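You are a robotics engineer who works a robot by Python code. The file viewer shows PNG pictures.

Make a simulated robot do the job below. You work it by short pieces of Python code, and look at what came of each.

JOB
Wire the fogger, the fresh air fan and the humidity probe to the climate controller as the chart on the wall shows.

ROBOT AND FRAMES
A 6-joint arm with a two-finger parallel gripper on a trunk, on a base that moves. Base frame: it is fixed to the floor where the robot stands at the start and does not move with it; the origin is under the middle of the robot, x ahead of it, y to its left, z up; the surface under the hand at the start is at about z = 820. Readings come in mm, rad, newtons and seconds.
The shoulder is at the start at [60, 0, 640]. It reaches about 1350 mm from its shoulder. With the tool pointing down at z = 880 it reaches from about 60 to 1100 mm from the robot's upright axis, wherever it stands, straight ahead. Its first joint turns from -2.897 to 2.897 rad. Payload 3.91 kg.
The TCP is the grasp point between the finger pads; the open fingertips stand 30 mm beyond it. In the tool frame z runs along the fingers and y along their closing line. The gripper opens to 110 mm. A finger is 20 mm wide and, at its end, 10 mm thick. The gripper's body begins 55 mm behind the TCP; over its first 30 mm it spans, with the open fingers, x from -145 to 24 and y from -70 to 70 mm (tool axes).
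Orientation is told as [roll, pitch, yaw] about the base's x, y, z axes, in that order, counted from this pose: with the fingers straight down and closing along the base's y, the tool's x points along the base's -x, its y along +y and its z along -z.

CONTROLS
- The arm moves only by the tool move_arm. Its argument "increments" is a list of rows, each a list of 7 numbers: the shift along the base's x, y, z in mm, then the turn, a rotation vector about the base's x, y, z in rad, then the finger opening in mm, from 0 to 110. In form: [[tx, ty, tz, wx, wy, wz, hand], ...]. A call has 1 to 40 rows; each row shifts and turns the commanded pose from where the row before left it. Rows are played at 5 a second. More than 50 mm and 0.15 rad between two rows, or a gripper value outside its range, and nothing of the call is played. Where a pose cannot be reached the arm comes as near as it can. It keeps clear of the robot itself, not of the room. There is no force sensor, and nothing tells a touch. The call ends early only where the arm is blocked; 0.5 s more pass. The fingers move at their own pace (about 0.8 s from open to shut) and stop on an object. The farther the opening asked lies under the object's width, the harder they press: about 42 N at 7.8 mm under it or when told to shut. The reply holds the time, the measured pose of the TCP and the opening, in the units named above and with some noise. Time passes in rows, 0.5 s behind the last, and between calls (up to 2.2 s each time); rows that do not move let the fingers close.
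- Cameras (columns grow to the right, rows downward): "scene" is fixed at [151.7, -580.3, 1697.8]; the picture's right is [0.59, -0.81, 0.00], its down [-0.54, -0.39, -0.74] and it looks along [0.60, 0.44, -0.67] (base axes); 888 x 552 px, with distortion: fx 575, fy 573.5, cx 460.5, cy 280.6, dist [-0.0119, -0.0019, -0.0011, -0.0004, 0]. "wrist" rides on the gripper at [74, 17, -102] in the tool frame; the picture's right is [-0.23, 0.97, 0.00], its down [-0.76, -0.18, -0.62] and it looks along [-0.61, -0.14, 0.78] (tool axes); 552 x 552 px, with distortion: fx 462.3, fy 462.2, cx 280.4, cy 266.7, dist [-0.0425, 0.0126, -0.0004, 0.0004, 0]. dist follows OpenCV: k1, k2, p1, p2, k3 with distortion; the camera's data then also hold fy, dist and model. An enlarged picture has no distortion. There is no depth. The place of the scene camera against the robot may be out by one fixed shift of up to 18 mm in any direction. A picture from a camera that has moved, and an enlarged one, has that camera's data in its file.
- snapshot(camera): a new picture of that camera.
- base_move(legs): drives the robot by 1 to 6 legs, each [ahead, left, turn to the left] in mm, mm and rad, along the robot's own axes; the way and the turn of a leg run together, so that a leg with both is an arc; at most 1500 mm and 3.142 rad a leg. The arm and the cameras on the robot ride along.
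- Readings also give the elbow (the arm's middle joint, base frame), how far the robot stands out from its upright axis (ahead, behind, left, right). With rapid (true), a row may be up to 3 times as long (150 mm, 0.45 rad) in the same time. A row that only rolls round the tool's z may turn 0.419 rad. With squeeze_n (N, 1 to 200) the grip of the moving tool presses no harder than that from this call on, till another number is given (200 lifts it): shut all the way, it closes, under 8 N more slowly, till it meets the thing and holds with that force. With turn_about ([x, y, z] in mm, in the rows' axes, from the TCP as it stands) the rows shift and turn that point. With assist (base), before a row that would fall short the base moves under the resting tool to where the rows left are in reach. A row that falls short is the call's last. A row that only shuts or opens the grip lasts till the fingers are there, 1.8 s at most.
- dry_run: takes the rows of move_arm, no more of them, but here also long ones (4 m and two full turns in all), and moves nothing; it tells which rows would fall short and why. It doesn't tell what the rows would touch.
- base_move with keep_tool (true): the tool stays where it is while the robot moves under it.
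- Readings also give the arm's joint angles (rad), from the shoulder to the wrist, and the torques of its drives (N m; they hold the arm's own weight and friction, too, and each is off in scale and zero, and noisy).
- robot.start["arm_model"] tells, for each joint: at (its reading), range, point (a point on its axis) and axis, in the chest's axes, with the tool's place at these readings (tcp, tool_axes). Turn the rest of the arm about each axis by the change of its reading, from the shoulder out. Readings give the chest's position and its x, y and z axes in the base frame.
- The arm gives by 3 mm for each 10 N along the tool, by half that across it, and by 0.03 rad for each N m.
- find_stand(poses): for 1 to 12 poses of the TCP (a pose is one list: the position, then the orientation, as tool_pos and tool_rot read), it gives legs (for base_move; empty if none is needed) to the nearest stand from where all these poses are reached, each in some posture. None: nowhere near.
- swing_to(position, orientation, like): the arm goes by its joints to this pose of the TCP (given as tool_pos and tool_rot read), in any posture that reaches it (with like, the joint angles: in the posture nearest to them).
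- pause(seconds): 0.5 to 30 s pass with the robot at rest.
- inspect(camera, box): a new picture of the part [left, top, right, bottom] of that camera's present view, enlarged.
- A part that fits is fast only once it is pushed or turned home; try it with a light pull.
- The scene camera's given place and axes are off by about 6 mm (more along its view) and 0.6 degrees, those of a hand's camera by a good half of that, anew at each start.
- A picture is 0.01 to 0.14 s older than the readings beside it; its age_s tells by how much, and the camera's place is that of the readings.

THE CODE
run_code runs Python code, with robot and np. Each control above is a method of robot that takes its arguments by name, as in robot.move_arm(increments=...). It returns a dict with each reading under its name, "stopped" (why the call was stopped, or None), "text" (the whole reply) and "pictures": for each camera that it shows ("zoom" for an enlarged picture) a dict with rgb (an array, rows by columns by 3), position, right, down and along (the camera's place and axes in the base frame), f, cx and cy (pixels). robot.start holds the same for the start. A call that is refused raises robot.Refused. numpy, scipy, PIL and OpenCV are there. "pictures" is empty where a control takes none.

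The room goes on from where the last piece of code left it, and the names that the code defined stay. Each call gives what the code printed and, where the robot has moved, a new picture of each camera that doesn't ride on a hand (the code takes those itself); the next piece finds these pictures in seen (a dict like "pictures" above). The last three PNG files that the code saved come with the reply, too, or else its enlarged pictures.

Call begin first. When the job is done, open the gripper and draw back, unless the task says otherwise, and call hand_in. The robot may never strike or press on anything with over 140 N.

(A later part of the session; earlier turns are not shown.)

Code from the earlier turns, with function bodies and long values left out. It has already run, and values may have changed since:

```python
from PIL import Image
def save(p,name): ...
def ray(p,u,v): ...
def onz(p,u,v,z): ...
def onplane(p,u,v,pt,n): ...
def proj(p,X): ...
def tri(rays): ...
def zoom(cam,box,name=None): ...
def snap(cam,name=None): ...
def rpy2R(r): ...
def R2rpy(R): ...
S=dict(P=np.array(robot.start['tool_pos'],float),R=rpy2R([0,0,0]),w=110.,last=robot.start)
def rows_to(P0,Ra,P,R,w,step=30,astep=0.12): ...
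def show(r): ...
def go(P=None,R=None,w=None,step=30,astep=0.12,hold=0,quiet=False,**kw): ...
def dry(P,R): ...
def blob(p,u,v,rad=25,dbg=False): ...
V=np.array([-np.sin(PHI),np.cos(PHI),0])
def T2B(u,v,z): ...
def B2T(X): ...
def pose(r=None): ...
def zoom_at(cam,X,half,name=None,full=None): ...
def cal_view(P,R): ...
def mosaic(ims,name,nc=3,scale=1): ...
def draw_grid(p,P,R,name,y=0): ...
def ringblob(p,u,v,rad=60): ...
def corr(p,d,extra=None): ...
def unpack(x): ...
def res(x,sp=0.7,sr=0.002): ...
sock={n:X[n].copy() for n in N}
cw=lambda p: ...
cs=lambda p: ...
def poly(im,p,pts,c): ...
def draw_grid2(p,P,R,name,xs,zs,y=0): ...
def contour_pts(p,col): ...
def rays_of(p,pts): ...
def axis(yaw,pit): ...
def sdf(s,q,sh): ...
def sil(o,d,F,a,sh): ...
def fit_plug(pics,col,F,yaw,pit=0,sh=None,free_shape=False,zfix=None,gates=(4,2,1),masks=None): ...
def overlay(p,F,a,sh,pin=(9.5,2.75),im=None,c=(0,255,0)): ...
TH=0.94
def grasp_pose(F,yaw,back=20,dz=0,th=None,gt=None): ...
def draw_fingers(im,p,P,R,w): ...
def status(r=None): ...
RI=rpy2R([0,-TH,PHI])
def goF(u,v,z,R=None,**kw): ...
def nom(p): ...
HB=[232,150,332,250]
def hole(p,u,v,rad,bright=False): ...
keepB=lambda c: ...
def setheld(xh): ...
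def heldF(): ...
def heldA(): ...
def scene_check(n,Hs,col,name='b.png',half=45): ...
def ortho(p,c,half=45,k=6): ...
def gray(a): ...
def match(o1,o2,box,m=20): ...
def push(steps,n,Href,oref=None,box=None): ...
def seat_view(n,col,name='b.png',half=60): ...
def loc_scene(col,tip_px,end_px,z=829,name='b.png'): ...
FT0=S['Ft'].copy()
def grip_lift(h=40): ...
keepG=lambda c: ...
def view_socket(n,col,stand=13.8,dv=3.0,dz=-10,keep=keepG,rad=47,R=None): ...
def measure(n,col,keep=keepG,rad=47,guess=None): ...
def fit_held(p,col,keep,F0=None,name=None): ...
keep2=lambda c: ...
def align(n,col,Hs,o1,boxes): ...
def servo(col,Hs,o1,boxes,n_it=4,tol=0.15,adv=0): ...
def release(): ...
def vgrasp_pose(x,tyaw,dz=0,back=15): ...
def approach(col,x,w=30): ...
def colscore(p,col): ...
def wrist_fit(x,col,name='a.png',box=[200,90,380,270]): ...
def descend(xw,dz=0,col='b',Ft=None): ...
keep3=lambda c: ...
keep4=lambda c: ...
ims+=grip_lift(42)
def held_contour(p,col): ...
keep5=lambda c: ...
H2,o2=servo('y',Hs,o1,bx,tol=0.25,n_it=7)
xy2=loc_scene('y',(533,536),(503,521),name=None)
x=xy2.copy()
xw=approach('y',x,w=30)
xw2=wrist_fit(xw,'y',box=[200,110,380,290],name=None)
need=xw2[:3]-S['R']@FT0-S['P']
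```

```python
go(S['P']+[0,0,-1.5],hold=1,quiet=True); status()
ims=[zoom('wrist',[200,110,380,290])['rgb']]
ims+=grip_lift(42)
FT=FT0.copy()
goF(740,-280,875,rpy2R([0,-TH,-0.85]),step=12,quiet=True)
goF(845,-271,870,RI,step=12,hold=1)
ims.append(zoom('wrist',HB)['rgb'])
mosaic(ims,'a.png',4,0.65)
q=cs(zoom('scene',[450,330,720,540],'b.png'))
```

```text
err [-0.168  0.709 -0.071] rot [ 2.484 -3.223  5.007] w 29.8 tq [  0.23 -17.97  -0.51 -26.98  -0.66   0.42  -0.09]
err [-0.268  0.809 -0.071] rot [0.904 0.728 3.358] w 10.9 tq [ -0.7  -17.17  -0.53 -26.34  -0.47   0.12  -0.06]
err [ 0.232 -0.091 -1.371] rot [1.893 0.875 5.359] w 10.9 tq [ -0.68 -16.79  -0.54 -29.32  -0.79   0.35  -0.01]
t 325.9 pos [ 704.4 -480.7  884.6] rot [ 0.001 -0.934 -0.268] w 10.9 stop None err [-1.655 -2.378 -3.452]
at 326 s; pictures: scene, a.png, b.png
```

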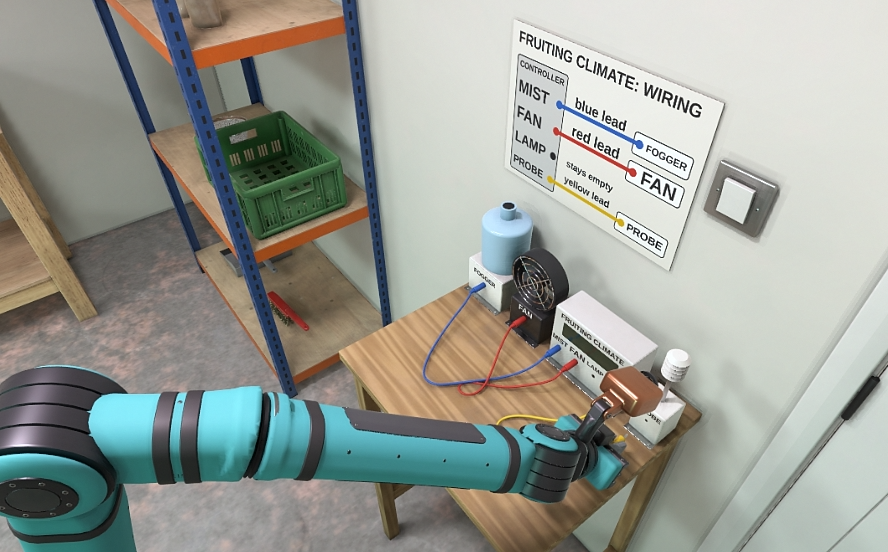

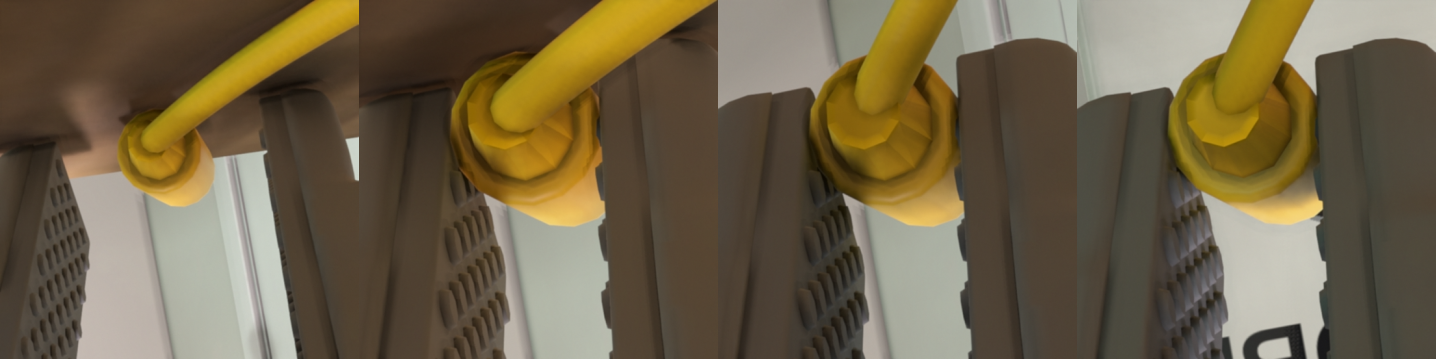

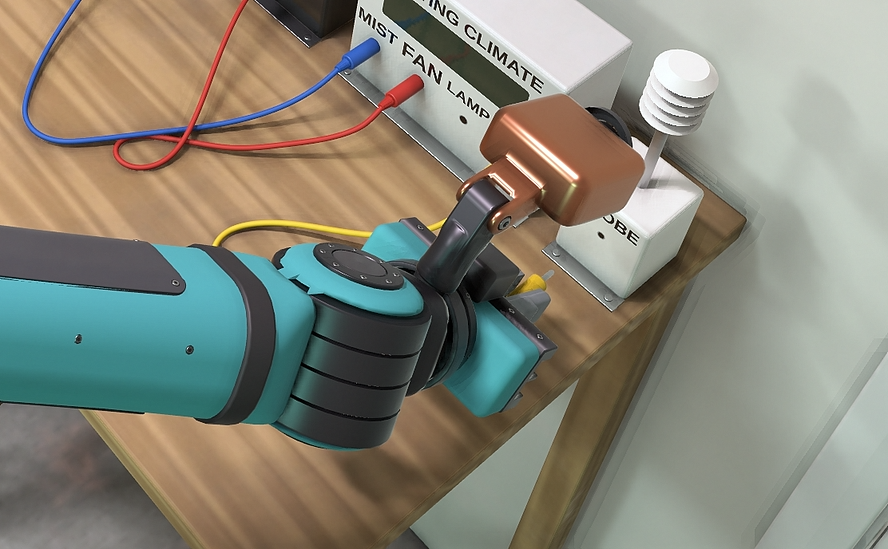

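```python
print('head top',B2T(onplane(q,684,68,sock['pr'],V)),'stem base',B2T(onplane(q,644,185,sock['pr'],V)),'head radius',37/q['f']*np.linalg.norm(sock['pr']+[30,0,110]-q['position']))
for pt in [(-151,0,-63),(-114,0,-49),(-105,0,-50)]: print('orange at seat',B2T(sock['pr']-RI@FT+RI@np.array(pt)))
keep6=lambda c:((c[:,1]<175)&(c[:,1]>60)&(((c[:,0]>322)&(c[:,0]<362))|((c[:,0]>150)&(c[:,0]<222)&(c[:,1]<130))))|((c[:,1]>315)&(c[:,0]>232)&(c[:,0]<368))
Hs,o1=view_socket('pr','y',stand=19,dv=5.5,dz=-8.5,keep=keep6,rad=32)
scene_check('pr',Hs,'y',half=70)
zoom('scene',[570,330,720,470],'c.png')
```

```text
head top [ 931.5   -274.578 1017.091] stem base [ 942.236 -274.578  891.242] head radius 24.72305064703184
orange at seat [ 908.327 -275.435 1042.848]
orange at seat [ 897.811 -275.435 1004.711]
orange at seat [ 891.695 -275.435  998.033]
err [-2.121 -1.369 -2.85 ] rot [2.168 5.626 3.806] w 10.9 tq [ -0.67 -32.67  -0.49 -30.43   0.36  -0.22  -0.02]
fit F [ 887.817 -269.061  856.623] dyaw 0.00018499637005731095 pitch -0.009307879996962153 res 0.021897559457375593 244 Ft [-6.587  0.874 40.601]
hole [ 906.8   -273.389  868.01 ] dia 4.466964175317851
tip [ 901.817 -269.058  856.493] offset [ 4.983 -4.331 11.517]
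at 329 s; pictures: scene, a.png, b.png, c.png
```

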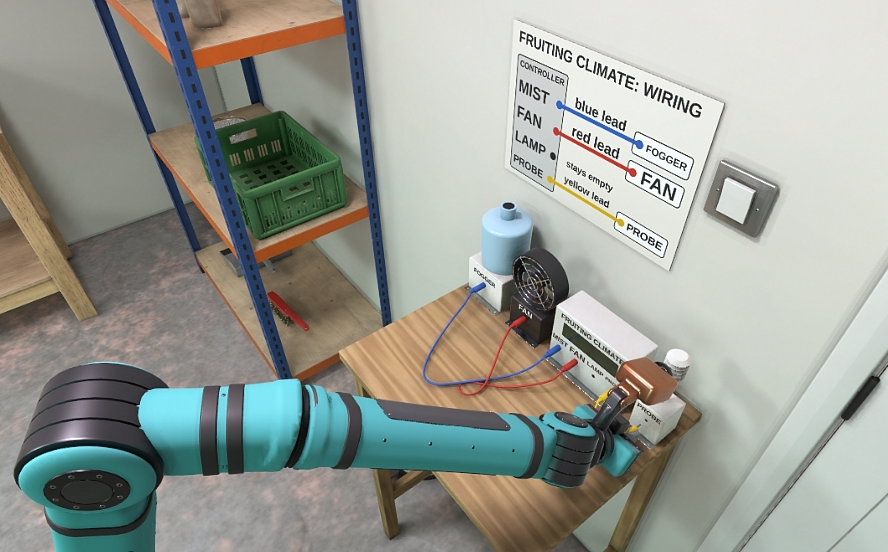

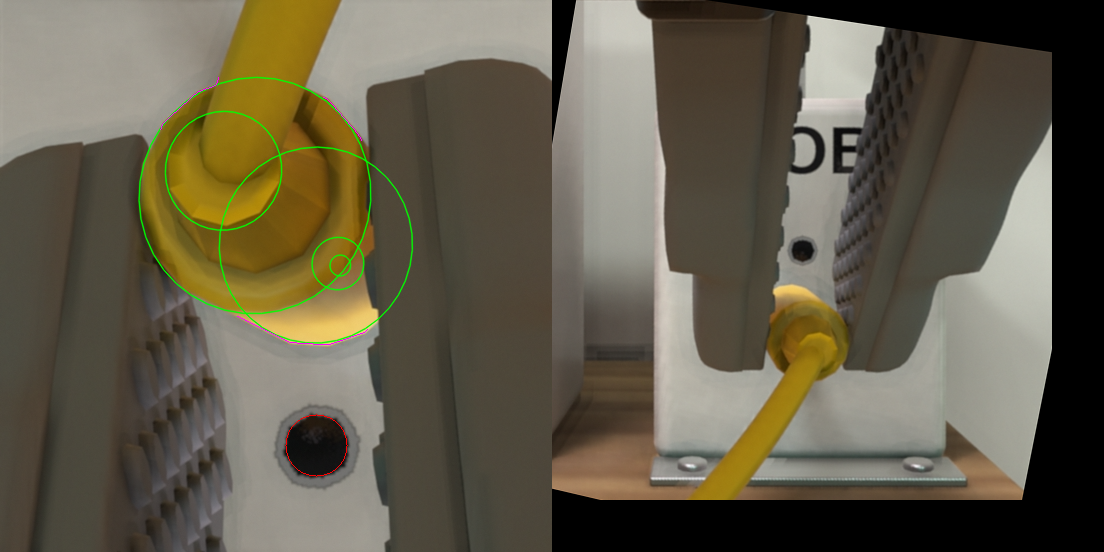

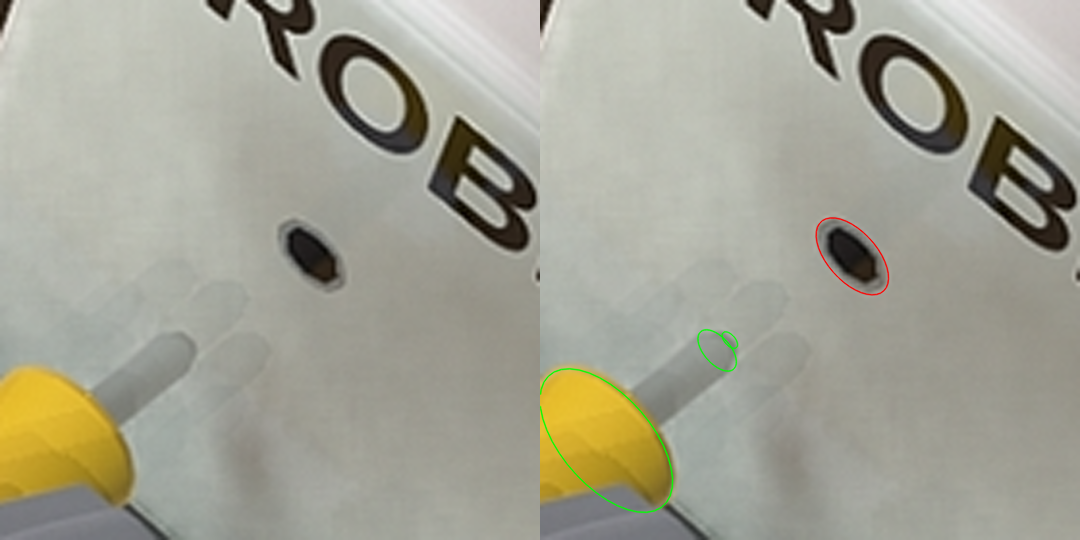

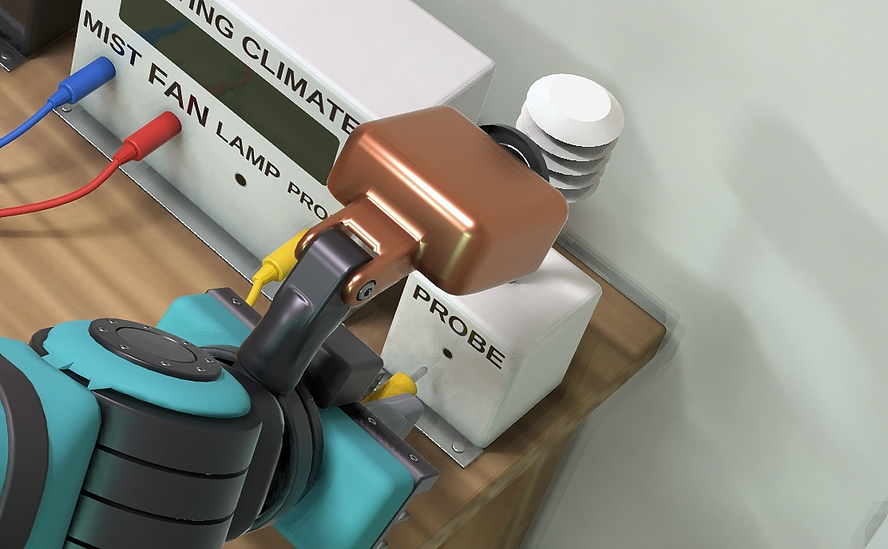

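```python
bx=[(264,120,298,182)]
H2,o2=align('pr','y',Hs,o1,bx)
d=B2T(H2-(heldF()+14*heldA()))
go(S['P']+T2B(3.3,0.6*d[1],0.6*d[2]),hold=2,quiet=True)
H2,o2=servo('y',Hs,o1,bx,tol=0.25,n_it=7)
scene_check('pr',H2,'y')
d=B2T(H2-(heldF()+14*heldA()))
if np.hypot(d[1],d[2])<0.45: push([2.5,2,2,2],'pr',H2)
```

```text
[(array([ 0.582, -0.176], dtype=float32), 1.0)]
remaining [ 4.983 -0.582  0.176]
it 0 remaining [ 1.683 -0.252 -0.548] [0.99]
it 1 remaining [ 1.683 -0.344 -0.066] [0.99]
it 2 remaining [ 1.683 -0.363 -0.021] [0.99]
it 3 remaining [ 1.683  0.402 -0.249] [0.98]
it 4 remaining [ 1.683  0.432 -0.234] [0.99]
it 5 remaining [1.683 0.346 0.499] [0.98]
it 6 remaining [ 1.683 -0.227  0.352] [0.99]
F u -13.2 errT [-1.386 -0.257 -2.577] rot [1.027 5.941 2.194] w 10.9 tq [ -0.74 -33.07 -30.67   0.55  -0.31  -0.08]
F u -11.2 errT [-2.106 -0.006 -1.477] rot [2.174 5.624 1.806] w 10.9 tq [ -1.04 -33.36 -30.86   0.41  -0.27  -0.04]
F u -9.2 errT [-1.724 -1.108 -2.077] rot [3.277 7.394 3.61 ] w 10.9 tq [  0.32 -33.26 -32.63   0.58  -0.66  -0.07]
F u -7.2 errT [-3.382 -1.221 -1.277] rot [3.817 9.319 2.609] w 10.9 tq [  0.03 -33.04 -33.35   0.73  -0.71  -0.05]
at 339 s; pictures: scene, b.png, a.png
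```

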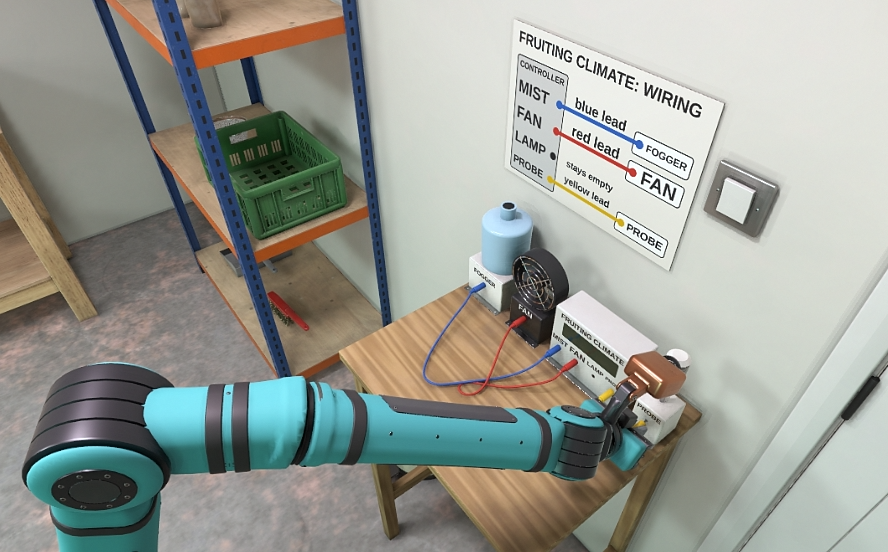

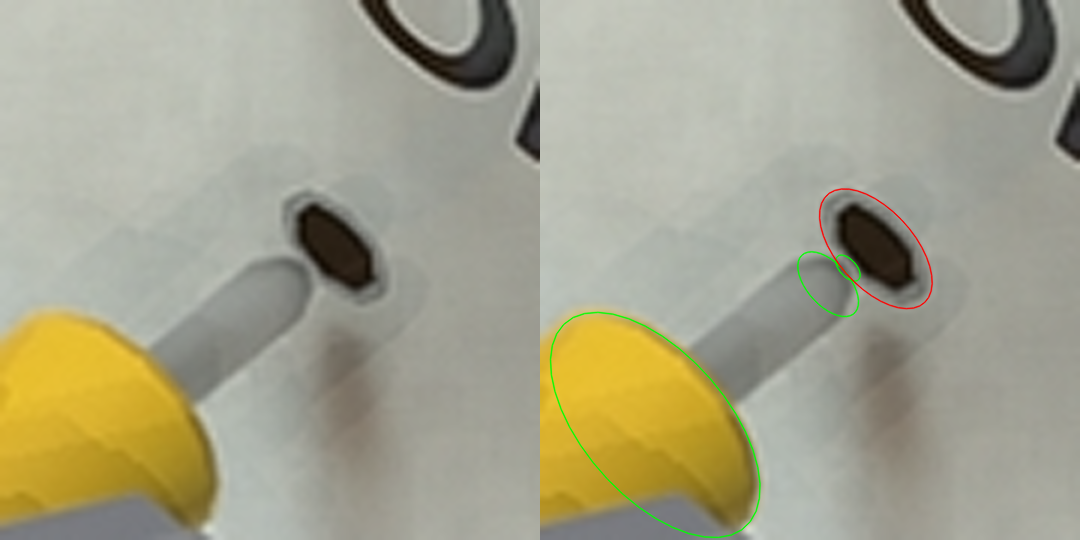

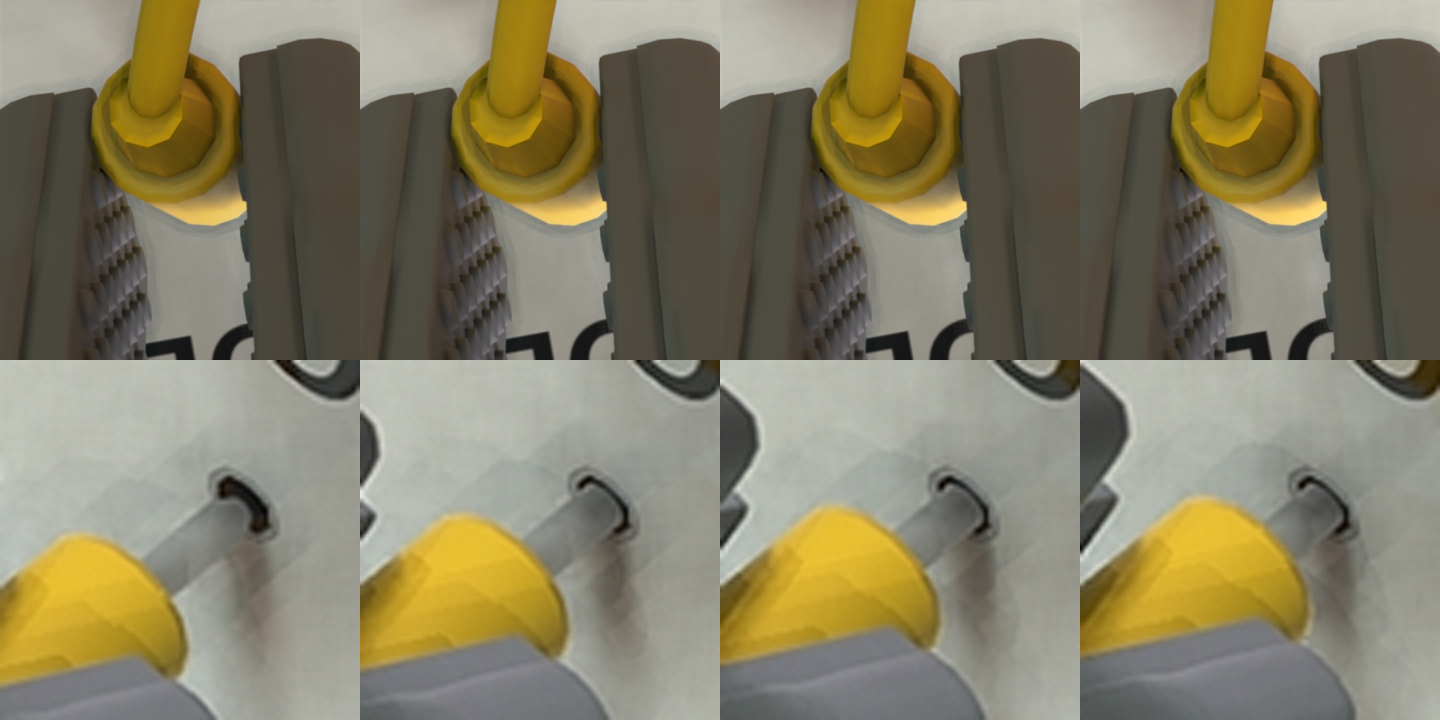

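```python
push([4,4,2,2,1.5,1.5],'pr',H2)
Image.open('a.png').resize((1500,500)).save('a.png')
```

```text
F u -3.2 errT [-3.934 -1.301 -0.977] rot [ 4.079 10.284  3.609] w 10.9 tq [ -0.59 -32.94 -34.43   0.78  -0.98  -0.06]
F u 0.8 errT [-5.402 -0.701 -1.977] rot [6.678 8.526 6.632] w 10.9 tq [ -1.72 -32.76 -35.75   0.91  -1.19  -0.01]
F u 2.8 errT [-3.955 -0.781 -2.577] rot [6.678 8.526 6.632] w 10.9 tq [ -1.94 -32.85 -35.83   0.83  -1.16  -0.02]
F u 4.8 errT [-5.543 -0.771 -2.477] rot [ 8.041 13.332  4.622] w 10.9 tq [ -3.46 -32.12 -38.18   1.14  -1.46  -0.07]
F u 6.3 errT [-7.043 -0.771 -2.477] rot [ 8.041 13.332  4.622] w 10.9 tq [ -3.22 -30.03 -38.34   1.16  -1.45  -0.03]
F u 7.8 errT [-8.543 -0.771 -2.377] rot [ 8.047 13.328  3.622] w 10.9 tq [ -4.2  -29.26 -40.49   1.3   -1.77  -0.02]
at 345 s; pictures: scene, a.png
```

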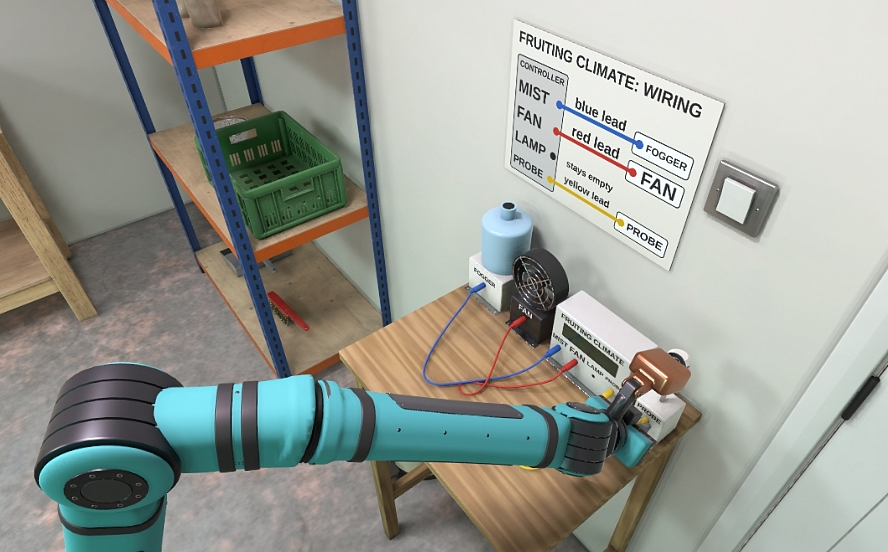

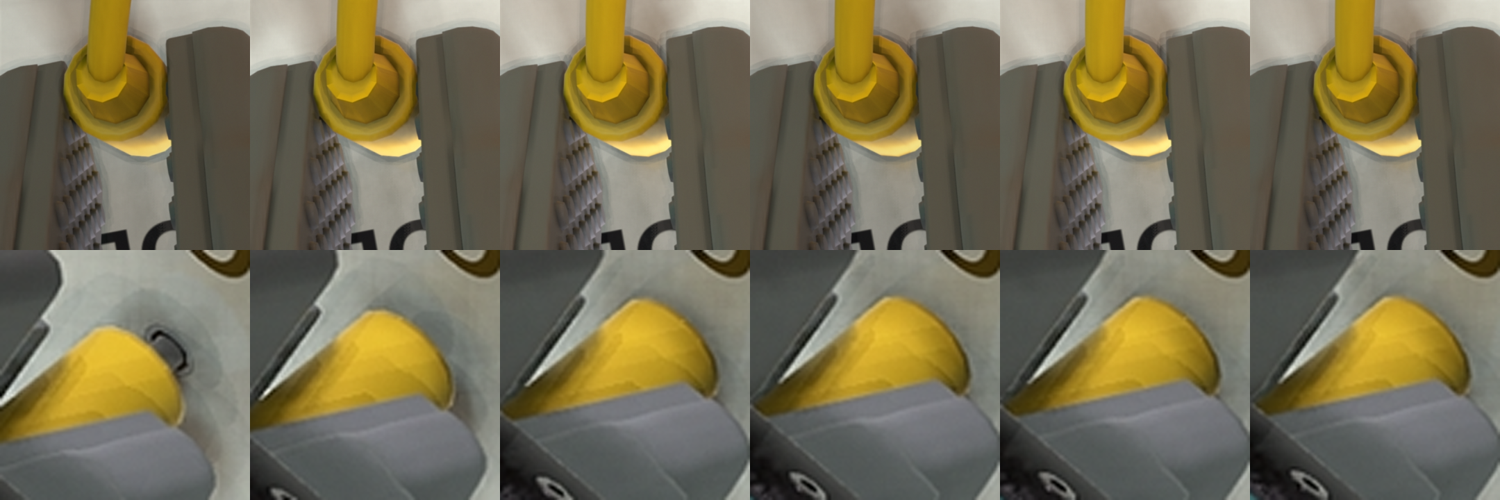

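```python
push([-6.8,-2.2,2.0],'pr',H2)
release()
go([640,-400,1020],rpy2R([0,-0.6,-0.3]),quiet=True)
go([480,-60,1130],rpy2R([0,0,0]),w=110)
robot.pause(seconds=3)
ims=[]
for n,c in [('fog','b'),('cM','b'),('fan','r'),('cF','r'),('cP','y'),('pr','y')]:
    ims.append(seat_view(n,c,name=None,half=75)[1])
mosaic(ims,'b.png',3,0.8)
q=cs(zoom('scene',[400,190,720,500],'c.png'))
```

```text
F u 1.0 errT [-1.866 -0.701 -2.777] rot [5.607 4.663 2.641] w 10.9 tq [  0.27 -34.27 -32.21   0.41  -0.77   0.03]
F u -1.2 errT [ 0.211 -0.631 -3.077] rot [ 2.273 -0.633  2.23 ] w 10.9 tq [  0.69 -35.81 -27.87   0.25  -0.13  -0.06]
F u 0.8 errT [-1.693 -0.605 -2.777] rot [4.194 4.021 2.03 ] w 10.9 tq [ -0.44 -35.42 -32.49   0.59  -0.26  -0.09]
t 351.9 pos [ 708.  -481.5  944.3] rot [ 0.007 -0.934 -0.273] w 27.9 stop None err [-1.555  0.473 -2.72 ]
t 356.9 pos [ 480.7  -60.4 1130.5] rot [0.    0.003 0.001] w 109.9 stop None err [ 0.7 -0.4  0.5]
at 360 s; pictures: scene, a.png, b.png, c.png
```

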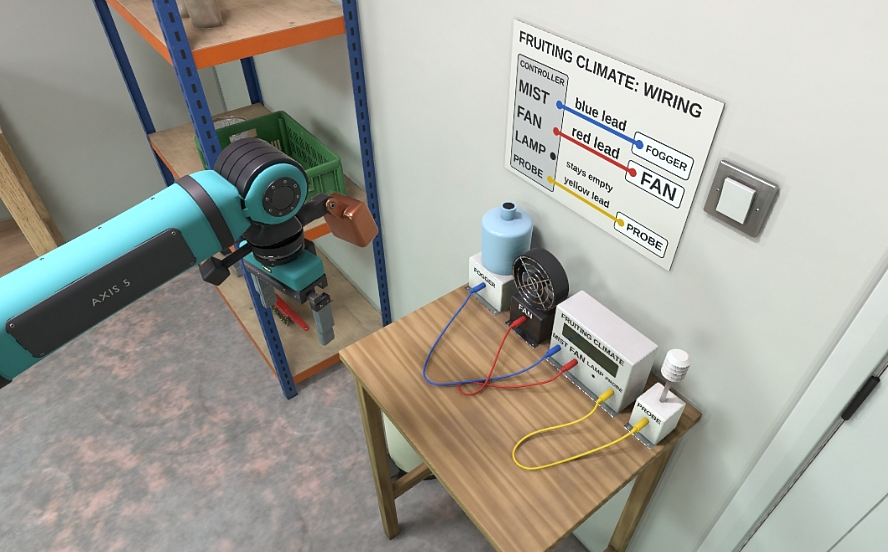

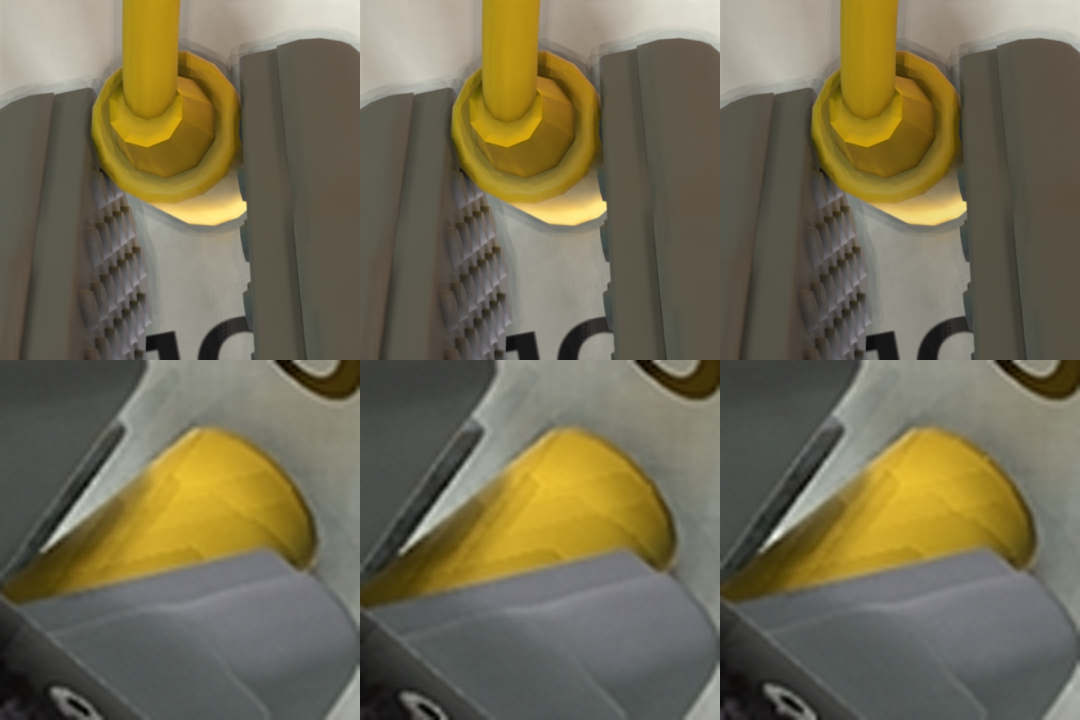

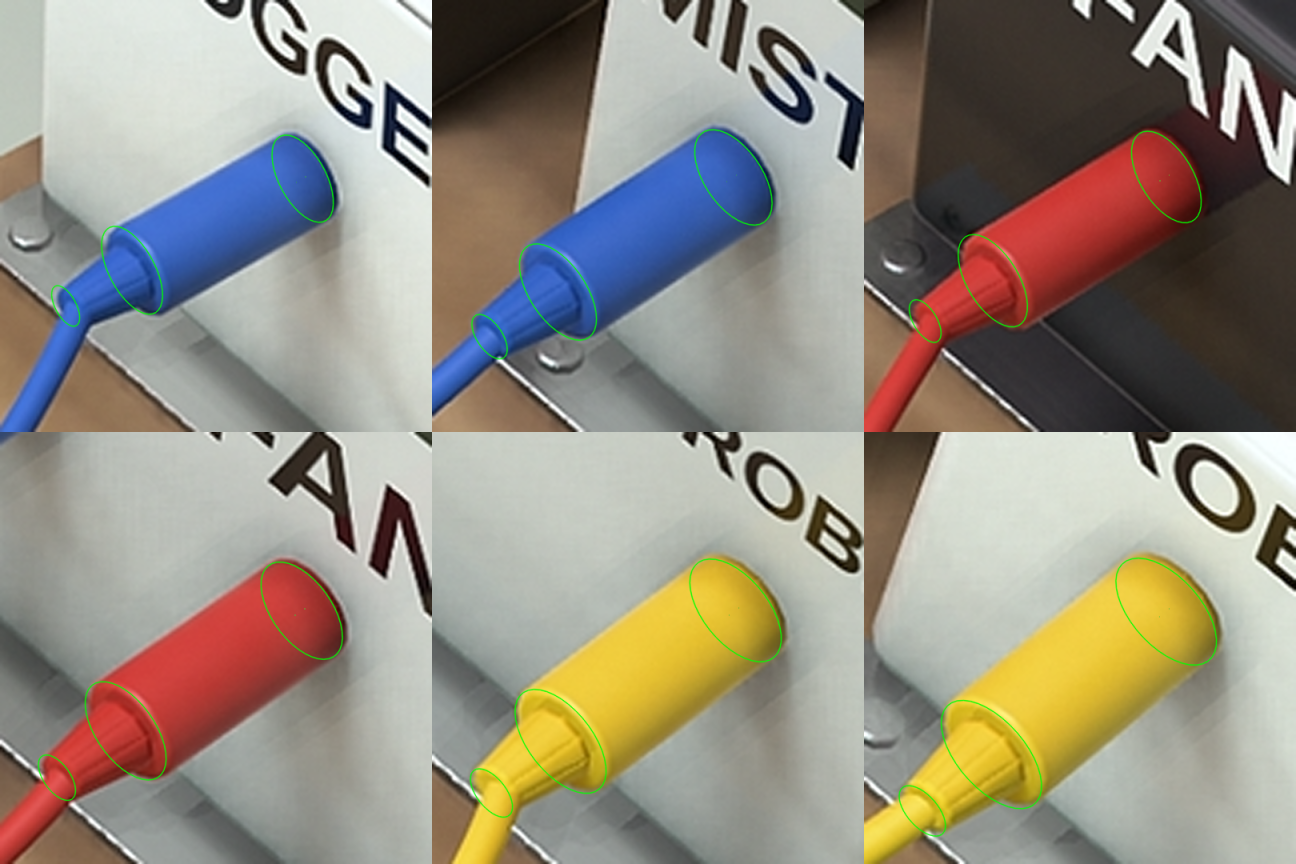

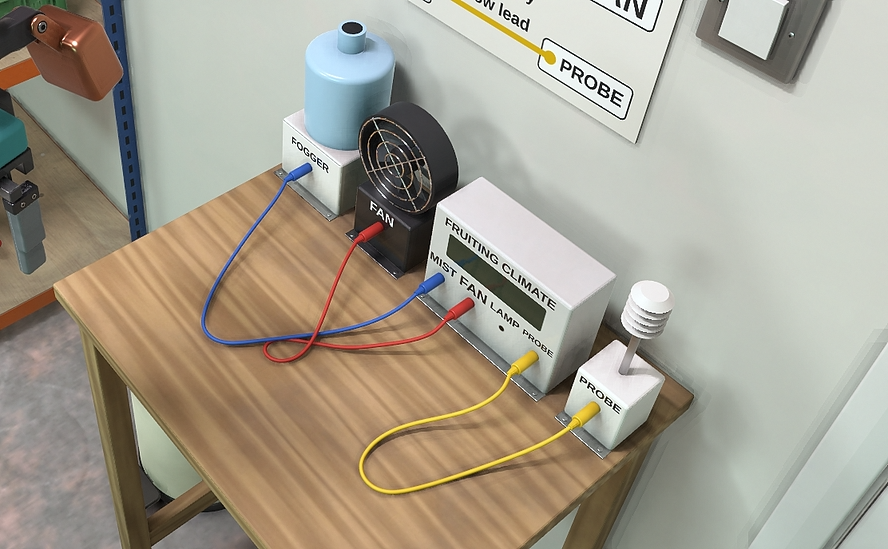

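Request:
hand_in()

```text
Handed in.
```

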